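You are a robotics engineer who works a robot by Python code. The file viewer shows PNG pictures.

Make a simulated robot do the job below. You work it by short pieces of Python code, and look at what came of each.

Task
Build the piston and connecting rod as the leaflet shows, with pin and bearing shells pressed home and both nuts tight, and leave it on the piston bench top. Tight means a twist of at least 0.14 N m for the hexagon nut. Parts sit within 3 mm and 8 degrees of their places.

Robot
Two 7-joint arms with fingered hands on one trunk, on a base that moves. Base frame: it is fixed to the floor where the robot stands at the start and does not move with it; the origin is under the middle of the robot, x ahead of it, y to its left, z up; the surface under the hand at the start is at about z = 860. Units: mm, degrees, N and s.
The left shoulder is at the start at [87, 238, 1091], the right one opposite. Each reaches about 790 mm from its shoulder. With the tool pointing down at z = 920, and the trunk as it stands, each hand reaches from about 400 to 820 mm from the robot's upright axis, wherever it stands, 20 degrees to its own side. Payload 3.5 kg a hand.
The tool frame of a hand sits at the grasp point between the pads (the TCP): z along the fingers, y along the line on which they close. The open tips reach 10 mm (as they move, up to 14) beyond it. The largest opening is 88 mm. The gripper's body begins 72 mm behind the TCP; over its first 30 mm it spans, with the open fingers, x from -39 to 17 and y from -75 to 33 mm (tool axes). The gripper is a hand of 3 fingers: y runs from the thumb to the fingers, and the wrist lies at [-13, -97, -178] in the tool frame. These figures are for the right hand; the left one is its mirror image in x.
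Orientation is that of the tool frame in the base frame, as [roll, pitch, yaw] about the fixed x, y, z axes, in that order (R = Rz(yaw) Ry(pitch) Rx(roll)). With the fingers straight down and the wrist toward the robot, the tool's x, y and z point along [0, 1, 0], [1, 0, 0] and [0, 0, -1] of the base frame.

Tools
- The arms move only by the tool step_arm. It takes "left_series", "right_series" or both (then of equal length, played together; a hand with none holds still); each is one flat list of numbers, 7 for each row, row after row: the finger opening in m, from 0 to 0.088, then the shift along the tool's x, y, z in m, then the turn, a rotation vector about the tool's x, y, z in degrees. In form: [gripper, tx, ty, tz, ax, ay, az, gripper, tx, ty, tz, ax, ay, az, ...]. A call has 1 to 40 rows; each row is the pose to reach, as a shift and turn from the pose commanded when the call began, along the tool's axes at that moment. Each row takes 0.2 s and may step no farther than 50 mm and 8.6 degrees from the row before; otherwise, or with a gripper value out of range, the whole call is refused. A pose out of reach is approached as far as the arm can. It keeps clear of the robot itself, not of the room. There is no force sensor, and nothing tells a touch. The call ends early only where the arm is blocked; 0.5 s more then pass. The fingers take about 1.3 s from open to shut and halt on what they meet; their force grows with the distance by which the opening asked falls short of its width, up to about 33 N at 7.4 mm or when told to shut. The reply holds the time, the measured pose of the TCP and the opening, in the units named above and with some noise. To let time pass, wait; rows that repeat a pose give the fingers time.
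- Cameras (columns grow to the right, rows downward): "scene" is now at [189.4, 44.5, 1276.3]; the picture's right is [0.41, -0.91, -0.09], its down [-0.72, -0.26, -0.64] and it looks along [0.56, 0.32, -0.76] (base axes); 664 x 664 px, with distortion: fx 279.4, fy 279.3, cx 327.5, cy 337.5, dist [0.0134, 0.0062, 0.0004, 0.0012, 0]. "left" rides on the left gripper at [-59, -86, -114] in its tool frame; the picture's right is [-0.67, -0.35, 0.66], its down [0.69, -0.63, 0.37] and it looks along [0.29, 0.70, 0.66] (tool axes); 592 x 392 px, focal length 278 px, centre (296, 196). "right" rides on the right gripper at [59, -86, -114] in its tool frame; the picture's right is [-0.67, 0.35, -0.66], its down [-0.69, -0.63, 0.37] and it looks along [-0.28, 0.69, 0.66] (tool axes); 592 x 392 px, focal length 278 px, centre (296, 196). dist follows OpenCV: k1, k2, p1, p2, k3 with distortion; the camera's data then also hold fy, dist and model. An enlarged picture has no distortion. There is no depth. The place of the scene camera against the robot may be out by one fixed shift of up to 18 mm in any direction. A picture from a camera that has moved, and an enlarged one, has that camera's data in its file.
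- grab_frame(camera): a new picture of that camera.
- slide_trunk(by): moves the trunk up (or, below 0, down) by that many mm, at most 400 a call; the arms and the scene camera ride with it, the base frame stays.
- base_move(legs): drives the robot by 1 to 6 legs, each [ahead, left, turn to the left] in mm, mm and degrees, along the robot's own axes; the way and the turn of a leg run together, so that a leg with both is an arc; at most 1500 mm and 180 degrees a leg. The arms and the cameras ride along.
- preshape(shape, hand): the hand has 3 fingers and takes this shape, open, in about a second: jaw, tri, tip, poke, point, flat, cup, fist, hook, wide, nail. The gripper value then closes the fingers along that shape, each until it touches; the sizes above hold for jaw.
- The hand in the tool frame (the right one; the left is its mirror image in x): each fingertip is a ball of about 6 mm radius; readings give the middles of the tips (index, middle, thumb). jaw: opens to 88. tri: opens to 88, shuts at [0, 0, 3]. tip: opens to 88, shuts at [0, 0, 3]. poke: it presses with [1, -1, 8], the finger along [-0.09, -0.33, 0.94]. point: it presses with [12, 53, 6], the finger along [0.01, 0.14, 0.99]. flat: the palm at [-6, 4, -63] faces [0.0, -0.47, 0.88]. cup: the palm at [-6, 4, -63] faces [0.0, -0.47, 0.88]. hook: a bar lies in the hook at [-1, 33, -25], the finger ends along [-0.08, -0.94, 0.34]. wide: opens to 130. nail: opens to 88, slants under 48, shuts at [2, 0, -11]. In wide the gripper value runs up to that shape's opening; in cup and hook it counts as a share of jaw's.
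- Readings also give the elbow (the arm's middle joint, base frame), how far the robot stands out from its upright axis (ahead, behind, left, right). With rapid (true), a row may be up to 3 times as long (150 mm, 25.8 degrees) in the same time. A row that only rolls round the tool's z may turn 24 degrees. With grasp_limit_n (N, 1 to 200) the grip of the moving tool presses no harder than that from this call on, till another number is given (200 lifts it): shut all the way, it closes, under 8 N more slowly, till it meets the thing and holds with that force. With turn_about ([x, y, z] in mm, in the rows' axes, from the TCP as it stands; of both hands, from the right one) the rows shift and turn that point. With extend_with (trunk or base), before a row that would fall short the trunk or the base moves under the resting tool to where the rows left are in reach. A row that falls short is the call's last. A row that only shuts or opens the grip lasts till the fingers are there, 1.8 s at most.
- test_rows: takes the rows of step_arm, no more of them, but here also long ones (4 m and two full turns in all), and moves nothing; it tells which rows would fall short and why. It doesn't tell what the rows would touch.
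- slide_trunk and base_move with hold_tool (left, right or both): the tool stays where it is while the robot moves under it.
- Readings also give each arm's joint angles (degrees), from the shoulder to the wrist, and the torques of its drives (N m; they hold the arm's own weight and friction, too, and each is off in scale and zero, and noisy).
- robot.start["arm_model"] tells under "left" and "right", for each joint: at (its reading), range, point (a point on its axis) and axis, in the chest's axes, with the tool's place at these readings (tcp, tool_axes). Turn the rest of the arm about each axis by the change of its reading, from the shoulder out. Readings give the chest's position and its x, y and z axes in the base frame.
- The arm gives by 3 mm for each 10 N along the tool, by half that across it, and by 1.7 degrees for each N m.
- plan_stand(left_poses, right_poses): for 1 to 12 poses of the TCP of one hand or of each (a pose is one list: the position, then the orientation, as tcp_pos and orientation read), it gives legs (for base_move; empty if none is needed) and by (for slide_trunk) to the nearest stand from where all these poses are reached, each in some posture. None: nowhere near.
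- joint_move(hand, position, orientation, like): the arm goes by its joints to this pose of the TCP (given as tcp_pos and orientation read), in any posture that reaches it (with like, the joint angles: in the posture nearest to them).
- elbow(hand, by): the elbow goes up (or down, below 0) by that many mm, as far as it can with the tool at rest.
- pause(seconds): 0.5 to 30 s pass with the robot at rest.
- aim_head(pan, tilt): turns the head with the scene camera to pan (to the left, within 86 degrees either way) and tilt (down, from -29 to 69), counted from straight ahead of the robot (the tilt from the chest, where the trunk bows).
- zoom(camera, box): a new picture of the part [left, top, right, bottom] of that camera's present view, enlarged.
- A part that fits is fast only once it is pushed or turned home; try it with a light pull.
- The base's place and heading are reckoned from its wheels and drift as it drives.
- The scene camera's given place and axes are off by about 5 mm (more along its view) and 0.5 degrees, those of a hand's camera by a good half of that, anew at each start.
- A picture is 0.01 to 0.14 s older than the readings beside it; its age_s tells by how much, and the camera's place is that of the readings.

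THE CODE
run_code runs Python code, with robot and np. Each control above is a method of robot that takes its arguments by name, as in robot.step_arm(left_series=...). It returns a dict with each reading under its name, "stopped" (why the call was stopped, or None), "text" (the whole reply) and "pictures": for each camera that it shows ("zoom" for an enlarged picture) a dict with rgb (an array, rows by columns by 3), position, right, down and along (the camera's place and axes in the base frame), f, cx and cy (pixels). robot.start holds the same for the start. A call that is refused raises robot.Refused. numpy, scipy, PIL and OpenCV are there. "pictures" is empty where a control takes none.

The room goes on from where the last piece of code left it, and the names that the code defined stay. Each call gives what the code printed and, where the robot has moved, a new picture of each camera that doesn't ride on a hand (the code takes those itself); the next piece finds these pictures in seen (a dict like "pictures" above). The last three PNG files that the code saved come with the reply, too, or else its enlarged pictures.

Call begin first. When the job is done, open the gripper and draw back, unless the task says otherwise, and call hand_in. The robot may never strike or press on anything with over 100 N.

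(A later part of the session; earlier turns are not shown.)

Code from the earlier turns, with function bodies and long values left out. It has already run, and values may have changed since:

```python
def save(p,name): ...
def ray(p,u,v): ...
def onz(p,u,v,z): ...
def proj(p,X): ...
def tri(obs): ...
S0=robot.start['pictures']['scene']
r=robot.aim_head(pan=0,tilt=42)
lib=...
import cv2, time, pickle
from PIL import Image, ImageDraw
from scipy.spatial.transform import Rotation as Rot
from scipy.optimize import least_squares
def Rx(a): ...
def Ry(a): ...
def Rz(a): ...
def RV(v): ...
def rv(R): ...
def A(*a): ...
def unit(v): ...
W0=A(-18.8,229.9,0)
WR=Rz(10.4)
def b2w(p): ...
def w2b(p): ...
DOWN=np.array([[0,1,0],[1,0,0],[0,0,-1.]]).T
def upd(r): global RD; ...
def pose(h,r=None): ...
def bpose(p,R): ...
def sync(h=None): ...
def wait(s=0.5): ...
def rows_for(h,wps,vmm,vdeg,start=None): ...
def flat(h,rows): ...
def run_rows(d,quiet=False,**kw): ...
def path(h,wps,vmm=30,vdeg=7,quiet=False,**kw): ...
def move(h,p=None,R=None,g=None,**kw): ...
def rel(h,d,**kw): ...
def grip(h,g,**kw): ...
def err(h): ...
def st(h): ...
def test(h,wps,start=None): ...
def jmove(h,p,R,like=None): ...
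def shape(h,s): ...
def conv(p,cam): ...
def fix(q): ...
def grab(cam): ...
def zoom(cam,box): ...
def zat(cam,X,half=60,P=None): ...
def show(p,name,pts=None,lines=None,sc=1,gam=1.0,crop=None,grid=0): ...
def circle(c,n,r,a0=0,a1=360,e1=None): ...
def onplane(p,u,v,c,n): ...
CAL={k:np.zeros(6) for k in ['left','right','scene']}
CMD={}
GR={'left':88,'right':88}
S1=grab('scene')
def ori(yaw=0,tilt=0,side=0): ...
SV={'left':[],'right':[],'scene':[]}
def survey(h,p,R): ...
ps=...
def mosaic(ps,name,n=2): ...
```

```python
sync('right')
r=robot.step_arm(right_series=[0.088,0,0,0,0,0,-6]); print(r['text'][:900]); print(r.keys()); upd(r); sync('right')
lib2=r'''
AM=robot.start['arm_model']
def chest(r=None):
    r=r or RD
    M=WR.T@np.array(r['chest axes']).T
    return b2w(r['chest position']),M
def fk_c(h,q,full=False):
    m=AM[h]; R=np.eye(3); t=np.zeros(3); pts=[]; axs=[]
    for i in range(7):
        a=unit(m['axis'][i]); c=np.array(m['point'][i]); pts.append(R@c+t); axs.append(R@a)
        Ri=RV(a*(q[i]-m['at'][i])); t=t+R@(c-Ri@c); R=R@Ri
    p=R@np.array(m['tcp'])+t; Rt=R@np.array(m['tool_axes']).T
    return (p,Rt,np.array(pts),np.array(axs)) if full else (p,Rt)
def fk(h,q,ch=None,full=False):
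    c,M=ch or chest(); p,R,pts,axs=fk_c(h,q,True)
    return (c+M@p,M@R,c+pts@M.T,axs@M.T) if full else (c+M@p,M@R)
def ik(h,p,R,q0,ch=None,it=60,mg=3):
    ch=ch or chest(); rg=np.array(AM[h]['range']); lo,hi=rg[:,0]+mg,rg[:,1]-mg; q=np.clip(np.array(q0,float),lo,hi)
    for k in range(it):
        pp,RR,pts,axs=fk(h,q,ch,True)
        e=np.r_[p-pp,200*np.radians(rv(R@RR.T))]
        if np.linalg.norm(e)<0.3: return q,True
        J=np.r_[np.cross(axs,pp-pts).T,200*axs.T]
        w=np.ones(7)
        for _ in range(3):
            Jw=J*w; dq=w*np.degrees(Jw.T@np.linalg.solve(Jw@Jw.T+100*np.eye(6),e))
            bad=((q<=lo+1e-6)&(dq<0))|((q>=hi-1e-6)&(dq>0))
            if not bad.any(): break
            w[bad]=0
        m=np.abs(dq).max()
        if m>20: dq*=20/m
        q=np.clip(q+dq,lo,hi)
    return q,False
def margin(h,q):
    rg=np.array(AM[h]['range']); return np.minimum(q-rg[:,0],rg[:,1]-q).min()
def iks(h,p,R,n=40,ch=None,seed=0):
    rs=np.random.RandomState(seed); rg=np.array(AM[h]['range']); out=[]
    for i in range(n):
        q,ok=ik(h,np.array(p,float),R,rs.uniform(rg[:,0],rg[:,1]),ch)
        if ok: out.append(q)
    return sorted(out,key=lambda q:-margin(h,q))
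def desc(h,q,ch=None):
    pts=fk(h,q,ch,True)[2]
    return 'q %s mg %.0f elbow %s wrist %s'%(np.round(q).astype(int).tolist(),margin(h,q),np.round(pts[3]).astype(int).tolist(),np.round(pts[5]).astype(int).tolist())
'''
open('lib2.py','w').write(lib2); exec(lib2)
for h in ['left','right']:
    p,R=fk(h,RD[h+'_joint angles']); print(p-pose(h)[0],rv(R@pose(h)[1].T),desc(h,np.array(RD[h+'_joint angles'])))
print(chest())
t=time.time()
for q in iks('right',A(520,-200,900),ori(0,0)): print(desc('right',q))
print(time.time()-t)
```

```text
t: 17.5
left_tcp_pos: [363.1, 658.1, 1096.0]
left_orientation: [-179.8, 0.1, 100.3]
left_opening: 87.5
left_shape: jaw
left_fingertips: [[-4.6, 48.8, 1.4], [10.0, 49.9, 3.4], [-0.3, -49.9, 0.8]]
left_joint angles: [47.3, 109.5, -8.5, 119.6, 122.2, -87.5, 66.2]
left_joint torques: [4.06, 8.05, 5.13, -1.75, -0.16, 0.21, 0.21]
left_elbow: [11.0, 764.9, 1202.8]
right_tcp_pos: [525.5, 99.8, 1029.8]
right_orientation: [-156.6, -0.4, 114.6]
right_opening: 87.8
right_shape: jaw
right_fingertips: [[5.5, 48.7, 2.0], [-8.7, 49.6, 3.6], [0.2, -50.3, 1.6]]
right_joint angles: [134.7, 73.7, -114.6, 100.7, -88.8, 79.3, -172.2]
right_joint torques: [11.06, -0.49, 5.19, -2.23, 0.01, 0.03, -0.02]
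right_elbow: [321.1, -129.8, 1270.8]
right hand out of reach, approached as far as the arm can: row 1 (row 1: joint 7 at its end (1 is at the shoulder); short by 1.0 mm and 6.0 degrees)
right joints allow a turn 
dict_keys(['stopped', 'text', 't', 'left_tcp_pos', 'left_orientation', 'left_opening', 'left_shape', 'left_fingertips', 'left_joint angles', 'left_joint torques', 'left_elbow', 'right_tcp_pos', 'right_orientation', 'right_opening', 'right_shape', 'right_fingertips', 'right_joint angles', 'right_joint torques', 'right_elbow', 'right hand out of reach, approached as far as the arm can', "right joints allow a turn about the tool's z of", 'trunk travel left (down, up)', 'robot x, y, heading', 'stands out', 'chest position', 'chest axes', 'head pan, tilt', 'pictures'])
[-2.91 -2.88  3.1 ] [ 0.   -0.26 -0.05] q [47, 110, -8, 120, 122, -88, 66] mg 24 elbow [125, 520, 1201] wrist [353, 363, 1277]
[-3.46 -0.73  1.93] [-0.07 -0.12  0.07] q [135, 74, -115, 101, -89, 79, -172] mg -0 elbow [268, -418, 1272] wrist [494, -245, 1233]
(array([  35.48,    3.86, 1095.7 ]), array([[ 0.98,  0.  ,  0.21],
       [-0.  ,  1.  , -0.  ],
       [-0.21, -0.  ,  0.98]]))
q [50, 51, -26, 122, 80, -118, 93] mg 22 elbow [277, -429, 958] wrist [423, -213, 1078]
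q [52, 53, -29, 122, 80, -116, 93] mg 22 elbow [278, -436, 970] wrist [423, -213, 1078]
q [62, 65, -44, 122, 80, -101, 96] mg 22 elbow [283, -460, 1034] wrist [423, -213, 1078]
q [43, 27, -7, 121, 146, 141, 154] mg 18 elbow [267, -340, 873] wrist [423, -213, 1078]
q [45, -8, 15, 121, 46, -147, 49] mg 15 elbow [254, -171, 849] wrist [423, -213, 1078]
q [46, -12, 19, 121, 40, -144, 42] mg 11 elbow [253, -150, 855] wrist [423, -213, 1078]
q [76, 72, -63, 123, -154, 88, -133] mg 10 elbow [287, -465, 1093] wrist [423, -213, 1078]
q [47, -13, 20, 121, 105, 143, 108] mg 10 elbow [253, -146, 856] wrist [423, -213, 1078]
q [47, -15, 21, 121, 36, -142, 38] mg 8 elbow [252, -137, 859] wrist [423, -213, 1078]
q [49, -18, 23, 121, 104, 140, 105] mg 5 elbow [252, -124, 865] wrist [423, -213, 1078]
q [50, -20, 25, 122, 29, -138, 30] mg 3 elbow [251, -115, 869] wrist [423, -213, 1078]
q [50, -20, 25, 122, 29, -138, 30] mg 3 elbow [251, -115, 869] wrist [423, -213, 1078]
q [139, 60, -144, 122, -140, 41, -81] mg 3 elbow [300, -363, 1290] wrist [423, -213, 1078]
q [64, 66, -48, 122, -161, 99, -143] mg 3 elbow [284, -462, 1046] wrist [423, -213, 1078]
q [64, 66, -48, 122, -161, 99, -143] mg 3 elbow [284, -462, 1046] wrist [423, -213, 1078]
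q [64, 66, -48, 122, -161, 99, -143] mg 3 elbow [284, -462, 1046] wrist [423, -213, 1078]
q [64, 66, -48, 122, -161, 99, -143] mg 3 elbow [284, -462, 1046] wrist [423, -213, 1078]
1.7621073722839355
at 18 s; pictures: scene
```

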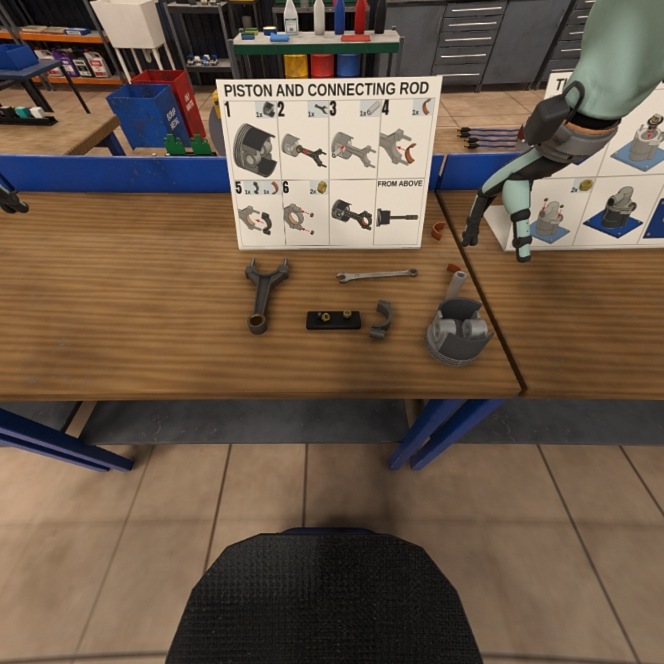

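```python
def run_rows(d,quiet=False,**kw):
    n=max(len(v) for v in d.values())
    d={h:v+[v[-1]]*(n-len(v)) for h,v in d.items()}
    i=0
    while i<n:
        j=min(n,i+40)
        while j>i+1 and any(np.linalg.norm(rv(CMD[h][1].T@x[1]))>170 for h,v in d.items() for x in v[i:j]): j-=1
        r=upd(robot.step_arm(**{h+'_series':flat(h,v[i:j]) for h,v in d.items()},**kw))
        for h,v in d.items(): CMD[h]=(v[j-1][0],v[j-1][1]); GR[h]=v[j-1][2]
        short=[k for k in r if 'out of reach' in k or 'short' in k]
        extra=[k for k in r if k not in KNOWN and k not in short and 'joints allow' not in k]
        for k in extra: print('NOTE',k,r[k])
        if r['stopped'] or short:
            print('STOPPED',r['stopped'],[(k,r[k]) for k in short])
            for h in d: st(h); sync(h)
            raise RuntimeError('move ended early')
        i=j
    if not quiet:
        for h in d: st(h)
    return r
KNOWN=set(robot.start.keys())
move('right',A(450,-220,1060),ori(0,10))
r=upd(robot.slide_trunk(by=150)); print(r['text']); sync()
for q in iks('right',A(480,-200,1150),ori(0,10))[:8]: print(desc('right',q))
print()
for q in iks('right',A(520,-200,900),ori(0,0))[:8]: print(desc('right',q))
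```

```text
right p [ 449.1  -219.27 1060.2 ] z [-0.16  0.   -0.99] y [ 0.99  0.01 -0.16] open 87.8 err [-0.9   0.73  0.2 ] [ 0.1 -0.6  0.5] q [146.1, 86.9, -114.3, 125.5, -106.0, 80.4, -139.8]
t: 20.9
left_tcp_pos: [363.9, 657.6, 1244.0]
left_orientation: [-179.9, 0.1, 100.3]
left_opening: 87.5
left_shape: jaw
left_fingertips: [[-4.6, 48.8, 1.4], [10.0, 49.9, 3.4], [-0.3, -49.9, 0.8]]
left_joint angles: [63.0, 93.6, -32.2, 113.0, 115.2, -95.7, 68.5]
left_joint torques: [6.8, 6.45, 5.82, -0.69, -0.19, 0.26, 0.19]
left_elbow: [19.9, 764.8, 1323.3]
right_tcp_pos: [462.7, 95.6, 1207.0]
right_orientation: [-169.9, 0.1, 100.7]
right_opening: 87.8
right_shape: jaw
right_fingertips: [[5.5, 48.7, 2.0], [-8.7, 49.6, 3.6], [0.2, -50.3, 1.6]]
right_joint angles: [109.3, 79.9, -86.3, 115.6, -114.2, 88.7, -146.5]
right_joint torques: [10.32, 1.93, 5.73, -1.48, -0.13, -0.04, 0.01]
right_elbow: [261.5, -182.0, 1395.1]
trunk travel left (down, up): [-325.0, 130.0]
robot x, y, heading: [-18.8, 229.9, 10.4]
stands out: [518.0, 249.0, 587.0, 530.0]
chest position: [-32.5, 231.0, 1250.2]
chest axes: [[0.983, 0.1773, -0.0483], [-0.1775, 0.9841, -0.0005], [0.0474, 0.009, 0.9988]]
head pan, tilt: [0.1, 42.0]
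q [63, 54, -32, 110, 110, -130, 100] mg 34 elbow [272, -424, 1210] wrist [415, -213, 1342]
q [76, 65, -53, 111, 107, -108, 94] mg 33 elbow [259, -445, 1279] wrist [415, -213, 1342]
q [82, 68, -61, 111, -135, 100, -150] mg 22 elbow [253, -447, 1305] wrist [415, -213, 1342]
q [75, 65, -52, 111, -142, 108, -155] mg 17 elbow [259, -445, 1277] wrist [415, -213, 1342]
q [138, 60, -138, 110, -90, 46, -130] mg 9 elbow [217, -365, 1483] wrist [415, -213, 1342]
q [67, 59, -40, 110, -154, 121, -165] mg 7 elbow [267, -435, 1237] wrist [415, -213, 1342]
q [67, 59, -40, 110, -154, 121, -165] mg 7 elbow [267, -435, 1237] wrist [415, -213, 1342]
q [140, 59, -140, 110, 115, -44, 73] mg 7 elbow [215, -358, 1489] wrist [415, -213, 1342]

q [32, 36, -34, 98, 47, -87, 69] mg 46 elbow [197, -387, 1046] wrist [423, -213, 1078]
q [47, 51, -59, 99, 52, -74, 85] mg 45 elbow [236, -425, 1127] wrist [423, -213, 1078]
q [59, 55, -76, 99, 52, -67, 93] mg 45 elbow [258, -428, 1173] wrist [423, -213, 1078]
q [23, 2, 1, 98, 28, -96, 34] mg 25 elbow [156, -239, 975] wrist [423, -213, 1078]
q [23, -6, 9, 98, 22, -95, 26] mg 17 elbow [154, -201, 977] wrist [423, -213, 1078]
q [23, -6, 9, 98, 22, -95, 25] mg 17 elbow [154, -200, 977] wrist [423, -213, 1078]
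q [23, 3, 1, 98, 151, 96, 157] mg 13 elbow [156, -242, 975] wrist [423, -213, 1078]
q [24, -11, 14, 98, 19, -94, 20] mg 12 elbow [155, -178, 981] wrist [423, -213, 1078]
at 21 s; pictures: scene
```

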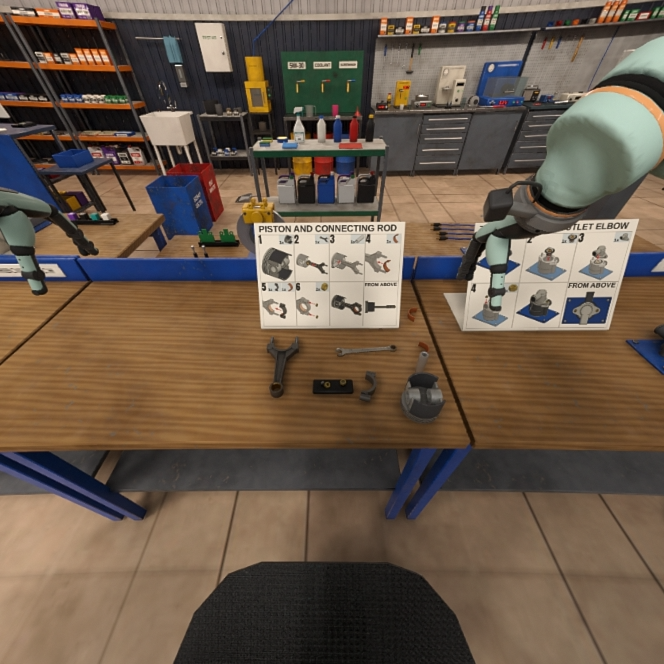

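```python
jmove('right',A(460,-220,1200),ori(0,10),like=[76,65,-53,111,107,-108,94])
upd(robot.aim_head(pan=0,tilt=55))
ps=[]
for p,R in [(A(480,-330,1020),ori(35,10)),(A(540,-230,1000),ori(60,25)),(A(470,-230,1000),ori(-25,20)),(A(560,-150,1000),ori(10,35)),(A(560,-50,1000),ori(50,20)),(A(470,-30,1000),ori(0,10))]:
    print(test('right',[(p,R,None)])[:60].replace('\n',' | '))
    ps.append(survey('right',p,R)); print(err('right'))
mosaic(ps,'a.png')
```

```text
right p [ 460.55 -220.56 1200.3 ] z [-0.17  0.   -0.99] y [ 0.99 -0.   -0.17] open 87.7 err [ 0.55 -0.56  0.3 ] [-0.  -0.2 -0.1] q [85.5, 74.4, -56.5, 113.2, 117.3, -106.6, 92.3]
every row is in reach | right fingertips at the last pose, as 
right p [ 480.24 -330.42 1019.9 ] z [-0.15 -0.1  -0.98] y [ 0.81  0.57 -0.18] open 87.7 err [ 0.24 -0.42 -0.1 ] [0.11 0.2  0.1 ] q [47.0, 77.1, -43.5, 100.5, 107.1, -73.3, 16.6]
(array([ 0.32, -0.54,  0.  ]), array([0.19, 0.25, 0.  ]))
every row is in reach | right fingertips at the last pose, as 
right p [ 540.44 -229.02  999.9 ] z [-0.21 -0.37 -0.9 ] y [ 0.45  0.79 -0.43] open 87.7 err [ 0.44  0.98 -0.1 ] [-0.12  0.19  0.2 ] q [67.6, 49.3, -56.2, 75.1, 112.6, -97.7, 5.6]
(array([ 0.93,  0.89, -0.4 ]), array([-0. ,  0. ,  0.3]))
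every row is in reach | right fingertips at the last pose, as 
right p [ 470.82 -229.97  999.4 ] z [-0.31  0.14 -0.94] y [ 0.85 -0.4  -0.34] open 87.7 err [ 0.82  0.03 -0.6 ] [-0.08 -0.18 -0.2 ] q [69.6, 65.0, -69.5, 107.4, 97.8, -96.9, 113.7]
(array([0.81, 0.54, 0.  ]), array([-0.09,  0.04,  0.  ]))
every row is in reach | right fingertips at the last pose, as 
right p [ 560.09 -151.29 1000.1 ] z [-0.57 -0.1  -0.82] y [ 0.81  0.14 -0.58] open 87.7 err [ 0.09 -1.29  0.1 ] [-0.12  0.08 -0.1 ] q [78.5, 34.1, -65.5, 56.8, 113.2, -105.0, 60.1]
(array([-0.11,  0.37,  0.8 ]), array([-0.33,  0.15, -0.2 ]))
every row is in reach | right fingertips at the last pose, as 
right p [ 559.63  -49.64 1000.4 ] z [-0.22 -0.26 -0.94] y [ 0.6   0.72 -0.34] open 87.7 err [-0.37  0.36  0.4 ] [ 0.21  0.09 -0.  ] q [75.6, 27.2, -58.6, 64.6, 101.1, -91.6, 25.5]
(array([-0.12,  0.62,  0.  ]), array([ 0.27,  0.17, -0.1 ]))
every row is in reach | right fingertips at the last pose, as 
right p [ 470.32  -30.5  1000.8 ] z [-0.17 -0.   -0.99] y [ 0.99  0.   -0.17] open 87.7 err [ 0.32 -0.5   0.8 ] [ 0.  -0.2  0.1] q [75.9, 36.5, -71.2, 103.7, 84.7, -102.3, 114.1]
(array([ 0.57, -0.24,  0.4 ]), array([ 0. , -0.1,  0.2]))
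at 42 s; pictures: scene, a.png
```

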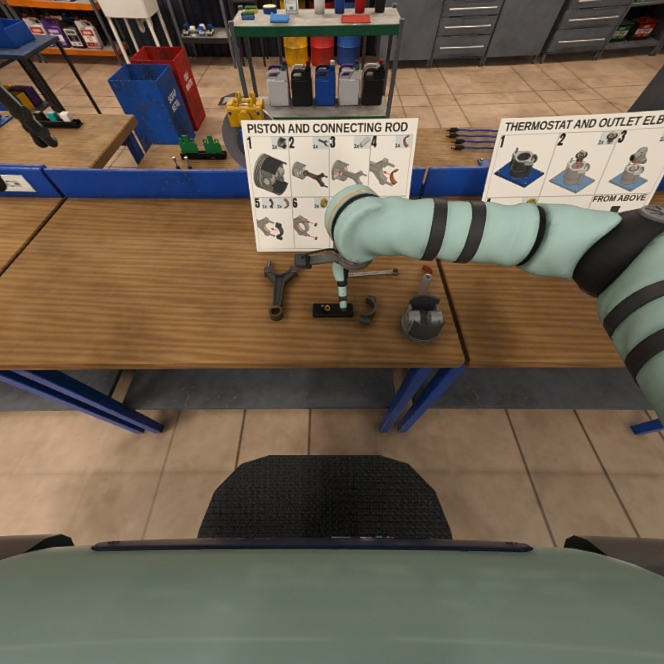

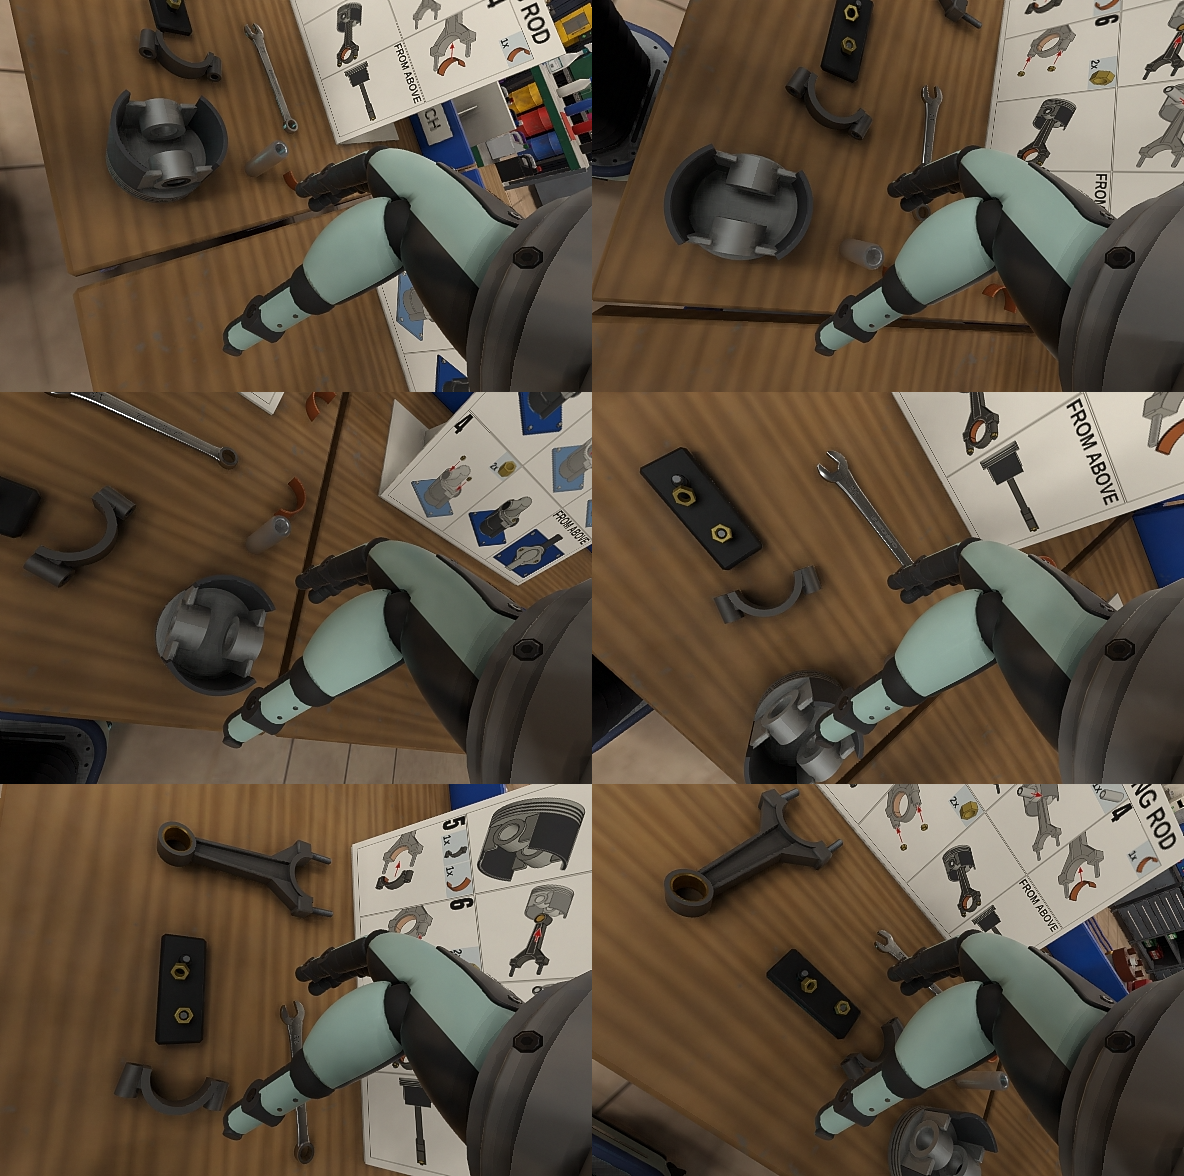

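```python
move('right',A(450,-340,1060),ori(10,10))
ps=[]
for p,R in [(A(480,260,1040),ori(-10,10)),(A(560,200,1000),ori(-55,20)),(A(470,100,1000),ori(20,15)),(A(560,120,1000),ori(-10,35)),(A(560,30,1000),ori(-60,20)),(A(470,-30,1000),ori(0,10)),(A(500,-100,1010),ori(-35,10)),(A(450,60,1050),ori(-20,0))]:
    print(test('left',[(p,R,None)])[:60].replace('\n',' | '))
    ps.append(survey('left',p,R))
mosaic(ps,'a.png')
move('left',A(450,340,1060),ori(-10,10))
SV['scene']=[S1,grab('scene')]
```

```text
right p [ 451.27 -338.73 1061.4 ] z [-0.17 -0.03 -0.99] y [ 0.97  0.17 -0.17] open 87.7 err [1.27 1.27 1.4 ] [-0.08 -0.12  0.1 ] q [55.4, 89.6, -52.9, 114.2, 99.6, -71.8, 52.7]
every row is in reach | left fingertips at the last pose, as n
left p [ 479.56  258.58 1044.  ] z [-0.17  0.03 -0.98] y [ 0.97 -0.17 -0.18] open 87.5 err [-0.44 -1.42  4.  ] [0.12 0.08 0.1 ] q [55.0, 70.6, -46.8, 112.7, 92.7, -89.1, 69.6]
every row is in reach | left fingertips at the last pose, as n
left p [ 557.77  199.49 1003.1 ] z [-0.19  0.28 -0.94] y [ 0.54 -0.77 -0.34] open 87.5 err [-2.23 -0.51  3.1 ] [ 0.11 -0.16 -0.2 ] q [65.9, 44.4, -50.1, 73.4, 106.9, -96.2, 10.7]
every row is in reach | left fingertips at the last pose, as n
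left p [ 469.52   99.17 1003.9 ] z [-0.24 -0.08 -0.97] y [ 0.91  0.33 -0.25] open 87.5 err [-0.48 -0.83  3.9 ] [ 0.38 -0.18 -0.2 ] q [74.6, 44.2, -69.7, 105.8, 95.3, -111.0, 131.5]
every row is in reach | left fingertips at the last pose, as n
left p [ 558.75  122.24 1003.2 ] z [-0.57  0.1  -0.82] y [ 0.81 -0.14 -0.58] open 87.5 err [-1.25  2.24  3.2 ] [0.02 0.1  0.  ] q [77.5, 29.0, -59.3, 55.5, 109.7, -110.0, 64.7]
every row is in reach | left fingertips at the last pose, as n
left p [ 557.45   29.86 1003.1 ] z [-0.17  0.3  -0.94] y [ 0.47 -0.81 -0.34] open 87.5 err [-2.55 -0.14  3.1 ] [0.09 0.05 0.2 ] q [74.6, 21.3, -51.9, 60.5, 99.5, -97.1, 17.1]
every row is in reach | left fingertips at the last pose, as n
left p [ 468.11  -29.79 1003.6 ] z [-0.18  0.   -0.98] y [ 0.98  0.   -0.18] open 87.5 err [-1.89  0.21  3.6 ] [0.2 0.1 0.1] q [75.0, 23.5, -66.1, 94.9, 84.6, -111.8, 117.9]
every row is in reach | left fingertips at the last pose, as n
left p [ 498.84  -99.99 1013.6 ] z [-0.15  0.1  -0.98] y [ 0.81 -0.56 -0.18] open 87.5 err [-1.16  0.01  3.6 ] [0.25 0.19 0.  ] q [76.8, 13.5, -59.9, 75.8, 81.3, -91.7, 65.3]
every row is in reach | left fingertips at the last pose, as n
left p [ 447.37   59.93 1052.6 ] z [-0.  0. -1.] y [ 0.94 -0.34 -0.  ] open 87.5 err [-2.63 -0.07  2.6 ] [ 0.03  0.09 -0.1 ] q [66.3, 45.6, -57.0, 120.9, 78.2, -101.0, 94.2]
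left p [ 449.63  339.82 1062.8 ] z [-0.17  0.03 -0.99] y [ 0.97 -0.18 -0.17] open 87.5 err [-0.37 -0.18  2.8 ] [ 0.08 -0.12 -0.3 ] q [44.1, 85.5, -37.7, 114.8, 99.4, -80.0, 55.2]
at 70 s; pictures: scene, a.png
```

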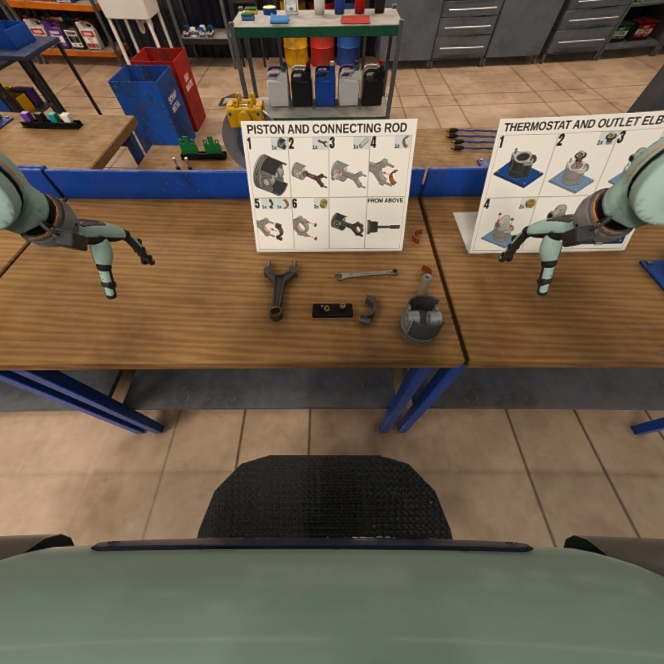

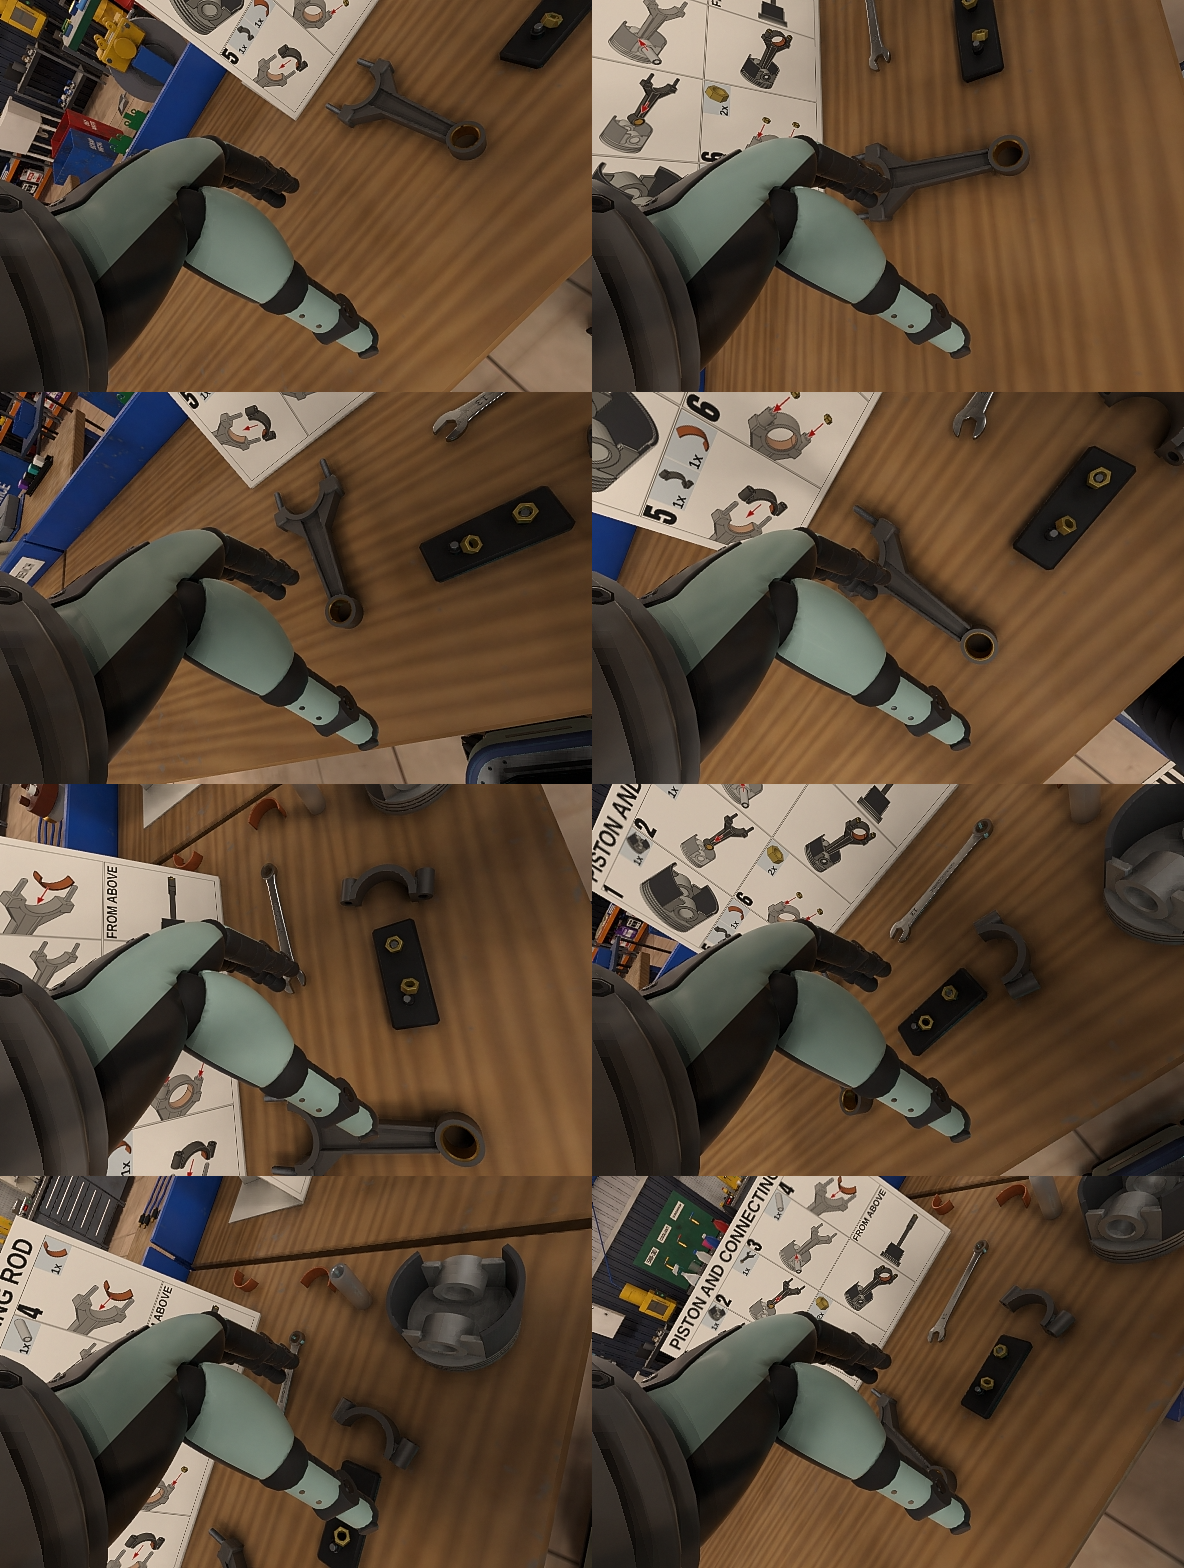

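```python
CMD['left']=(CMD['left'][0]+A(-1.2,0,3.3),CMD['left'][1])
views=SV['right']+SV['left']+SV['scene']
maskR=np.full((392,592),255,np.uint8)
cv2.fillPoly(maskR,[np.array([(592,170),(500,178),(430,145),(380,138),(320,152),(288,180),(295,215),(300,255),(215,330),(220,362),(260,362),(340,315),(410,280),(440,330),(465,392),(592,392)])],0)
maskL=maskR[:,::-1].copy(); maskL=np.minimum(maskL,np.roll(maskL,-10,0)); maskL=np.minimum(maskL,np.roll(maskL,8,1))
sift=cv2.SIFT_create(contrastThreshold=0.02,enable_precise_upscale=True)
for v in views:
    g=cv2.cvtColor(np.asarray(v['rgb']).astype(np.uint8),cv2.COLOR_RGB2GRAY)
    m={'left':maskL,'right':maskR,'scene':None}[v['cam']]
    k,d=sift.detectAndCompute(g,m)
    v['kp']=np.array([x.pt for x in k]); v['de']=d
    v['dir']=np.array([ray(v,*x)[1] for x in v['kp']])
    v['cn']=v['dir']@np.array([v['right'],v['down'],v['along']]).T   # camera-frame unit rays
M=[]
bf=cv2.BFMatcher()
for i in range(len(views)):
    for j in range(i+1,len(views)):
        a,b=views[i],views[j]
        for m,n in bf.knnMatch(a['de'],b['de'],k=2):
            if m.distance<0.75*n.distance:
                X,e=tri([(a,*a['kp'][m.queryIdx]),(b,*b['kp'][m.trainIdx])])
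                if e[0]<5 and 380<X[0]<1050 and 840<X[2]<1150 and abs(X[1])<800: M.append((i,m.queryIdx,j,m.trainIdx,X))
print(len(M))
# tracks
par={}
def find(x):
    while par.setdefault(x,x)!=x: x=par[x]
    return x
for i,a,j,b,X in M: par[find((i,a))]=find((j,b))
tr={}
for k in list(par): tr.setdefault(find(k),[]).append(k)
tracks=[t for t in tr.values() if len(set(i for i,_ in t))==len(t) and len(t)>=2]
print(len(tracks),np.bincount([len(t) for t in tracks]))
cams=['left','right','scene']
def setup(tracks):
    global TI,VI,CN
    TI=np.array([n for n,t in enumerate(tracks) for _ in t]); VI=np.array([i for t in tracks for i,_ in t]); CN=np.array([views[i]['cn'][k] for t in tracks for i,k in t])
def resid(x,ret=False,pv=False):
    Cs=[];Ms=[]
    for n,v in enumerate(views):
        c=x[6*cams.index(v['cam']):][:6].copy()
        if pv: c=c+x[20+6*n:26+6*n]
        Cs.append(v['C0']+v['M0']@c[:3]); Ms.append(v['M0']@RV(c[3:]))
    Cs=np.array(Cs)[VI]; Ms=np.array(Ms)[VI]
    cn=CN.copy(); cn[:,:2]+=x[18:20]/278*cn[:,2:]
    d=np.einsum('nij,nj->ni',Ms,cn); d/=np.linalg.norm(d,axis=1)[:,None]
    P=np.eye(3)-d[:,:,None]*d[:,None,:]; nt=TI.max()+1
    w=np.ones(len(d))
    for it in range(2):
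        Am=np.zeros((nt,3,3)); b=np.zeros((nt,3)); np.add.at(Am,TI,P*w[:,None,None]); np.add.at(b,TI,np.einsum('nij,nj->ni',P,Cs)*w[:,None])
        X=np.linalg.solve(Am,b[...,None])[...,0]; D=X[TI]-Cs; dist=np.linalg.norm(D,axis=1); w=1e5/dist**2
    Dc=np.einsum('nji,nj->ni',Ms,D)
    e=278*(Dc[:,:2]/Dc[:,2:]-cn[:,:2]/cn[:,2:])
    if ret: return X,e
    pr=[x[:18]/np.tile([5,5,5,.6,.6,.6],3)*.3,x[18:20]*100]
    if pv: pr.append(x[20:]/np.tile([.2,.2,.2,.07,.07,.07],len(views))*.3)
    return np.r_[e.ravel(),np.concatenate(pr)]
x=np.zeros(20); tk=tracks
for thr in [4,2,1.2,1.0]:
    setup(tk); s=least_squares(resid,x,loss='soft_l1',f_scale=.5); x=s.x
    X,e=resid(x,True); en=np.linalg.norm(e,axis=1); mx=np.zeros(len(tk)); np.maximum.at(mx,TI,en)
    print(len(tk),np.median(en),x[:18].reshape(3,6))
    tk=[t for t,m in zip(tk,mx) if m<thr]
print(np.sqrt(np.diag(np.linalg.inv(s.jac.T@s.jac)))[:18].reshape(3,6)*.35)
print(np.bincount(VI))
```

```text
2765
766 [  0   0 445 173  69  29  20  12   9   6   1   2]
766 0.8004627381164208 [[ -7.23   1.22  -8.63  -0.64   0.56   0.46]
 [  7.85  10.44 -10.93  -0.8   -0.07   0.31]
 [ 15.42   1.3  -18.86  -1.84  -0.46   0.74]]
670 0.39960823654221544 [[-3.68  1.86  0.91  0.15  0.19  0.2 ]
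 [ 1.17  0.05 -4.29 -0.11  0.04  0.2 ]
 [11.07  5.75  0.55  0.   -0.45  0.36]]
644 0.3803539555612733 [[-3.7   2.23  1.22  0.18  0.18  0.17]
 [ 1.35 -0.59 -4.59 -0.17 -0.    0.2 ]
 [10.61  5.71  0.65  0.   -0.44  0.35]]
582 0.32760047977026674 [[-3.38  2.5   1.25  0.23  0.09  0.19]
 [ 2.13 -0.84 -5.21 -0.21 -0.07  0.17]
 [10.41  5.44  0.34  0.   -0.43  0.37]]
[[0.29 0.22 0.26 0.03 0.04 0.02]
 [0.28 0.22 0.28 0.03 0.04 0.02]
 [0.44 0.48 0.46 0.03 0.03 0.03]]
[ 43  68  62  40  71  37  30  37  81  85  37  34  39  47  38  89  65  77 264 248]
at 70 s; pictures: none, as the robot has not moved
```

```python
P=grab('scene'); Z=zoom('scene',[250,120,400,270])
def sm(a,b):
    ga,gb=[cv2.cvtColor(np.asarray(v['rgb']).astype(np.uint8),cv2.COLOR_RGB2GRAY) for v in (a,b)]
    k1,d1=sift.detectAndCompute(ga,None);k2,d2=sift.detectAndCompute(gb,None)
    o=[(k1[m.queryIdx].pt,k2[m.trainIdx].pt) for m,n in bf.knnMatch(d1,d2,k=2) if m.distance<.7*n.distance]
    return np.array(o)
o=sm(P,Z); d=np.array([proj(P,ray(Z,*b)[0]+500*ray(Z,*b)[1])[0]-a for a,b in o]); print(len(o),np.median(d,0))
for h in ['left','right']:
    P=grab(h); Z=zoom(h,[150,0,446,196]); o=sm(P,Z); d=np.array([proj(P,ray(Z,*b)[0]+500*ray(Z,*b)[1])[0]-a for a,b in o]); print(h,len(o),np.median(d,0),Z['f'],Z['cx'],Z['cy'],Z['rgb'].shape)
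X,e=resid(x,True); n=np.bincount(TI)
lo=X[(X[:,2]<885)&(X[:,0]<730)]
print(np.round(np.c_[lo,n[(X[:,2]<885)&(X[:,0]<730)]],1))
```

```text
237 [0.3  0.26]
left 66 [0.22 0.24] 556.2 292.0 392.0 (392, 592, 3)
right 83 [0.21 0.2 ] 556.2 292.0 392.0 (392, 592, 3)
[[ 505.9  -60.9  862.4    3. ]
 [ 523.1   11.   882.8    4. ]
 [ 493.5 -133.3  856.8    2. ]
 [ 579.8 -105.   861.7    3. ]
 [ 644.1  -35.5  864.3    3. ]
 [ 656.6   70.7  855.6    3. ]
 [ 523.1   11.   882.5    5. ]
 [ 672.5   70.7  860.6    3. ]
 [ 656.3  -28.9  859.     2. ]
 [ 721.2    2.1  846.2    2. ]
 [ 561.1  -95.6  864.8    3. ]
 [ 528.7  -26.3  863.2    2. ]
 [ 530.6  -44.8  873.2    3. ]
 [ 488.6  -98.7  873.8    3. ]
 [ 533.3  -80.4  851.2    2. ]
 [ 494.4 -128.3  856.5    2. ]
 [ 563.8  -96.2  869.9    2. ]
 [ 554.5 -123.2  871.     4. ]
 [ 431.1 -303.7  858.2    3. ]
 [ 473.  -303.   852.6    2. ]
 [ 495.  -304.7  849.5    2. ]
 [ 653.9 -177.1  853.1    2. ]
 [ 661.5 -179.5  859.5    3. ]
 [ 661.5 -179.5  859.5    3. ]
 [ 501.  -324.5  850.8    2. ]
 [ 615.1 -272.6  857.5    3. ]
 [ 639.1 -277.8  856.8    2. ]
 [ 650.4 -302.1  861.7    2. ]
 [ 689.2 -301.4  862.3    2. ]
 [ 640.4 -197.7  860.3    2. ]
 [ 647.4 -182.2  860.     2. ]
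 [ 721.3 -262.5  870.5    2. ]
 [ 493.1  -84.   877.4    2. ]
 [ 495.3  -95.5  873.1    2. ]
 [ 517.8  -62.3  878.6    2. ]
 [ 529.4  -85.6  859.4    3. ]
 [ 566.  -115.9  881.6    2. ]
 [ 503.2 -289.   862.1    2. ]
 [ 640.4 -124.1  877.1    2. ]
 [ 572.4 -226.8  878.     2. ]
 [ 556.5 -324.7  853.4    2. ]
 [ 503.7 -289.4  864.1    2. ]
 [ 515.4 -324.3  860.6    2. ]
 [ 666.  -268.8  862.8    2. ]
 [ 690.5 -570.4  870.5    2. ]
 [ 690.5 -570.4  870.5    2. ]
 [ 407.3 -304.9  855.6    2. ]
 [ 547.1 -118.7  849.4    2. ]
 [ 554.8 -109.8  854.7    2. ]
 [ 586.5 -231.3  853.6    2. ]
 [ 494.   -11.9  854.     2. ]
 [ 492.2 -303.9  859.2    2. ]
 [ 522.8   11.1  883.4    2. ]
 [ 502.2  -66.   859.6    2. ]
 [ 693.9   86.1  870.2    2. ]
 [ 710.9 -324.2  860.8    2. ]
 [ 627.6 -325.8  857.6    2. ]
 [ 649.3 -325.9  858.5    3. ]
 [ 672.5 -327.4  857.     2. ]
 [ 723.3 -406.5  872.4    4. ]
 [ 726.  -520.1  880.4    2. ]
 [ 492.4 -100.3  877.6    2. ]
 [ 553.3 -116.1  855.9    2. ]
 [ 509.    11.3  877.     2. ]
 [ 514.2  121.8  871.6    4. ]
 [ 529.8  128.3  880.3    2. ]
 [ 609.4  116.4  870.1    2. ]
 [ 620.    90.9  854.9    2. ]
 [ 506.2  111.3  863.1    2. ]
 [ 510.   129.4  875.7    2. ]
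 [ 603.6  105.4  873.2    3. ]
 [ 522.9  -39.4  880.3    2. ]
 [ 630.9  137.1  875.3    2. ]
 [ 655.2 -200.7  865.3    2. ]
 [ 721.7  253.5  857.5    2. ]
 [ 721.7  253.5  857.5    2. ]
 [ 582.2  145.8  858.5    3. ]
 [ 654.9  143.1  873.     2. ]
 [ 683.6  155.6  867.5    2. ]
 [ 637.5   85.2  880.4    2. ]
 [ 534.   -44.8  880.7    2. ]
 [ 640.2  -32.9  849.3    2. ]
 [ 458.9 -192.9  872.8    2. ]
 [ 458.9 -192.9  872.8    2. ]
 [ 596.1  146.6  863.6    2. ]
 [ 505.4   32.4  866.6    3. ]
 [ 706.5   81.9  865.8    3. ]
 [ 634.3  -43.6  866.8    3. ]
 [ 616.9  507.6  855.4    2. ]
 [ 641.6  -40.5  860.9    2. ]
 [ 678.2  124.8  856.8    2. ]
 [ 630.5  -23.   861.5    3. ]
 [ 549.3  -65.7  860.9    2. ]
 [ 620.3  332.   858.9    2. ]
 [ 567.5  108.6  882.6    2. ]
 [ 543.1 -116.9  879.8    2. ]
 [ 543.1 -116.9  879.8    2. ]
 [ 639.8  -47.7  870.3    4. ]
 [ 655.1 -188.5  860.3    2. ]
 [ 572.  -320.5  863.2    2. ]
 [ 479.9  -97.8  877.4    2. ]
 [ 591.   246.3  865.3    3. ]
 [ 453.5  529.6  860.1    2. ]
 [ 515.4  527.4  861.7    2. ]
 [ 474.3  305.8  861.4    2. ]
 [ 647.7  174.   852.7    2. ]
 [ 646.5  166.6  865.6    2. ]
 [ 555.6  141.9  867.3    2. ]
 [ 574.8  141.7  867.6    2. ]
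 [ 535.1  129.2  878.1    2. ]
 [ 634.7  144.9  866.6    2. ]
 [ 506.9  112.9  862.9    2. ]
 [ 625.3  116.9  882.6    2. ]
 [ 616.9  108.   881.8    2. ]
 [ 633.7   96.7  878.8    2. ]
 [ 658.7   96.2  880.8    2. ]
 [ 700.8  104.1  856.8    2. ]
 [ 501.1   30.8  872.5    2. ]
 [ 551.5  -17.1  872.8    2. ]
 [ 523.3  -38.6  880.8    2. ]
 [ 533.1  -50.4  876.2    2. ]
 [ 533.1  -50.4  876.2    2. ]
 [ 536.6  -56.1  866.2    2. ]
 [ 564.2  -60.   857.2    2. ]
 [ 476.   -88.   870.2    2. ]
 [ 554.2 -119.9  878.1    2. ]
 [ 470.1 -170.6  867.     2. ]
 [ 457.6 -181.6  875.2    2. ]
 [ 723.  -273.8  872.5    2. ]
 [ 562.9 -230.8  881.2    2. ]
 [ 666.  -271.5  863.4    2. ]
 [ 666.  -271.5  863.4    2. ]
 [ 461.  -235.7  857.3    2. ]
 [ 627.  -323.9  859.5    2. ]
 [ 393.  -306.1  855.     2. ]
 [ 388.5 -316.2  871.5    2. ]
 [ 424.9 -467.3  860.1    2. ]]
at 70 s; pictures: 111_zoom.png, 113_zoom.png, 115_zoom.png
```

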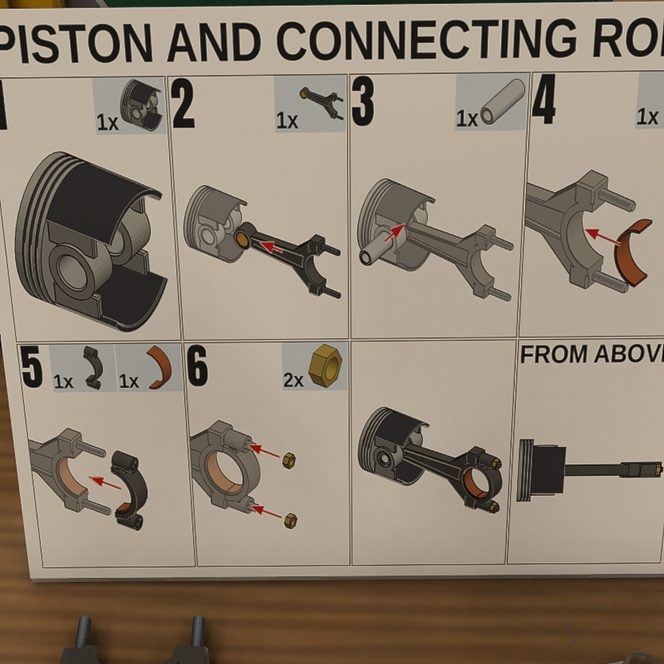

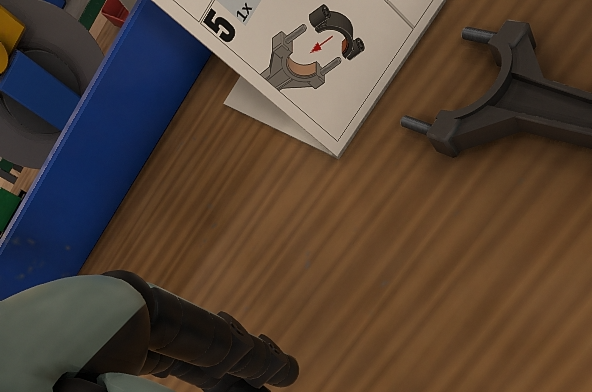

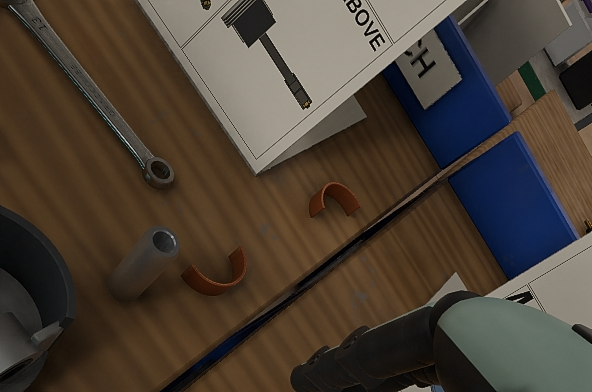

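```python
def conv(p,cam):
    q=dict(p); q['cam']=cam; q['cx']=p['cx']-.5; q['cy']=p['cy']-.5
    C=b2w(p['position']); M=WR.T@np.array([p['right'],p['down'],p['along']],float).T
    u,_,vt=np.linalg.svd(M); M=u@vt
    q['C0']=C; q['M0']=M
    if cam!='scene': q['tool']=pose(cam)
    return fix(q)
for v in views:
    v['cx']-=.5; v['cy']-=.5
    v['dir']=np.array([ray(v,*x_)[1] for x_ in v['kp']]); v['cn']=v['dir']@np.array([v['right'],v['down'],v['along']]).T
setup(tk); s=least_squares(lambda y:resid(y,pv=True),np.r_[x,np.zeros(6*len(views))],loss='soft_l1',f_scale=.5); x2=s.x
X,e=resid(x2,True,True); print(np.median(np.linalg.norm(e,axis=1)),x2[:18].reshape(3,6)); print(x2[20:].reshape(-1,6).std(0))
for i,c in enumerate(cams): CAL[c]=x2[6*i:6*i+6].copy()
for v in views: fix(v)
def camoff(h):
    P=grab(h); p,R=pose(h); return R.T@(P['position']-p), R.T@np.array([P['right'],P['down'],P['along']]).T
CO={h:camoff(h) for h in ['left','right']}; print(CO)
def lookpose(h,X,R,dist,uv=None):
    uv=uv or ((170,150) if h=='right' else (422,150))
    c,M=CO[h]; d=unit(M@A((uv[0]-296)/278,(uv[1]-196)/278,1))
    return np.array(X,float)-R@(c+d*dist)
def ortho(p,z,x0,x1,y0,y1,s=6,name=None,gam=.7,step=10):
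    xs=np.arange(x1,x0,-1/s); ys=np.arange(y1,y0,-1/s); Yg,Xg=np.meshgrid(ys,xs)
    uv=proj(p,np.c_[Xg.ravel(),Yg.ravel(),np.full(Xg.size,z)]).reshape(*Xg.shape,2).astype(np.float32)
    im=cv2.remap(np.asarray(p['rgb']).astype(np.uint8),uv[...,0],uv[...,1],cv2.INTER_CUBIC)
    im=(255*(im/255.)**gam).astype(np.uint8); o=im.copy()
    for xx in range(int(np.ceil(x0/step))*step,int(x1)+1,step):
        a=int(round((x1-xx)*s)); cv2.line(o,(0,a),(o.shape[1],a),(0,255,255),1)
    for yy in range(int(np.ceil(y0/step))*step,int(y1)+1,step):
        a=int(round((y1-yy)*s)); cv2.line(o,(a,0),(a,o.shape[0]),(0,255,255),1)
    im=cv2.addWeighted(im,.75,o,.25,0)
    for xx in range(int(np.ceil(x0/step))*step,int(x1)+1,step): cv2.putText(im,str(xx),(2,int(round((x1-xx)*s))+4),0,.38,(255,255,0),1)
    for yy in range(int(np.ceil(y0/step))*step,int(y1)+1,step): cv2.putText(im,str(yy),(int(round((y1-yy)*s))-14,12),0,.38,(255,255,0),1)
    if name: Image.fromarray(im).save(name)
    return im
PIS=A(480,-222,890)
V={}
for k,(R,d) in enumerate([(ori(30,38),270),(ori(70,-10),300),(ori(-10,0),300)]):
    p=lookpose('right',PIS,R,d); print(p, test('right',[(p,R,None)])[:200])
```

```text
0.1549957960279149 [[-3.97  1.49  1.5   0.21  0.11  0.18]
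 [ 1.11 -1.6  -4.48 -0.24  0.01  0.22]
 [ 8.13  4.28 -0.03 -0.02 -0.35  0.43]]
[0.12 0.13 0.16 0.06 0.07 0.07]
{'left': (array([ -55.06,  -84.38, -113.79]), array([[-0.67,  0.69,  0.28],
       [-0.35, -0.63,  0.7 ],
       [ 0.66,  0.37,  0.66]])), 'right': (array([  60.05,  -87.2 , -119.9 ]), array([[-0.67, -0.68, -0.29],
       [ 0.35, -0.63,  0.69],
       [-0.65,  0.37,  0.66]]))}
[ 531.73 -297.8  1009.72] every row is in reach
right fingertips at the last pose, as now bent (base frame): [[583.0, 61.0, 978.0], [592.0, 51.0, 977.0], [528.0, 7.0, 1040.0]]
[ 533.17 -353.71  996.14] every row is in reach
right fingertips at the last pose, as now bent (base frame): [[573.0, 27.0, 1003.0], [587.0, 26.0, 1002.0], [561.0, -70.0, 986.0]]
[ 379.25 -300.71 1012.87] every row is in reach
right fingertips at the last pose, as now bent (base frame): [[458.0, 8.0, 1011.0], [459.0, -6.0, 1010.0], [359.0, 2.0, 1012.0]]
at 70 s; pictures: scene
```

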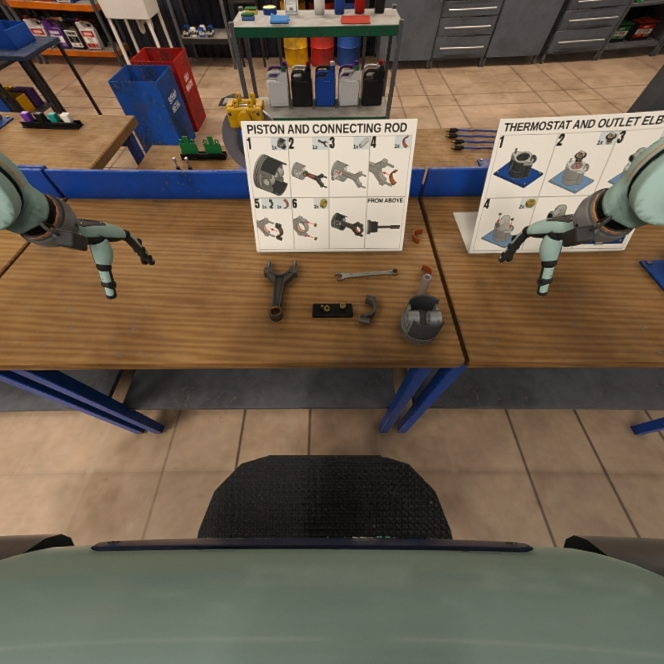

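```python
def look(h,X,R,d,half=60,uv=None):
    p=lookpose(h,X,R,d,uv); move(h,p,R,quiet=True); wait(.6); return zat(h,X,half)
V['pis_top']=look('right',PIS,ori(30,38),270,62); show(V['pis_top'],'a.png',sc=2,gam=.6,grid=50)
V['pin_a']=zat('right',A(600,-250,880),50)
V['pis_side']=look('right',PIS,ori(70,-10),290,58); show(V['pis_side'],'b.png',sc=2,gam=.6,grid=50)
V['pin_b']=zat('right',A(600,-250,880),50)
V['pis_3']=look('right',PIS,ori(10,10),280,60); show(V['pis_3'],'c.png',sc=2,gam=.6,grid=50)
V['pin_c']=zat('right',A(600,-250,880),50)
```

```text
at 79 s; pictures: scene, a.png, b.png, c.png
```

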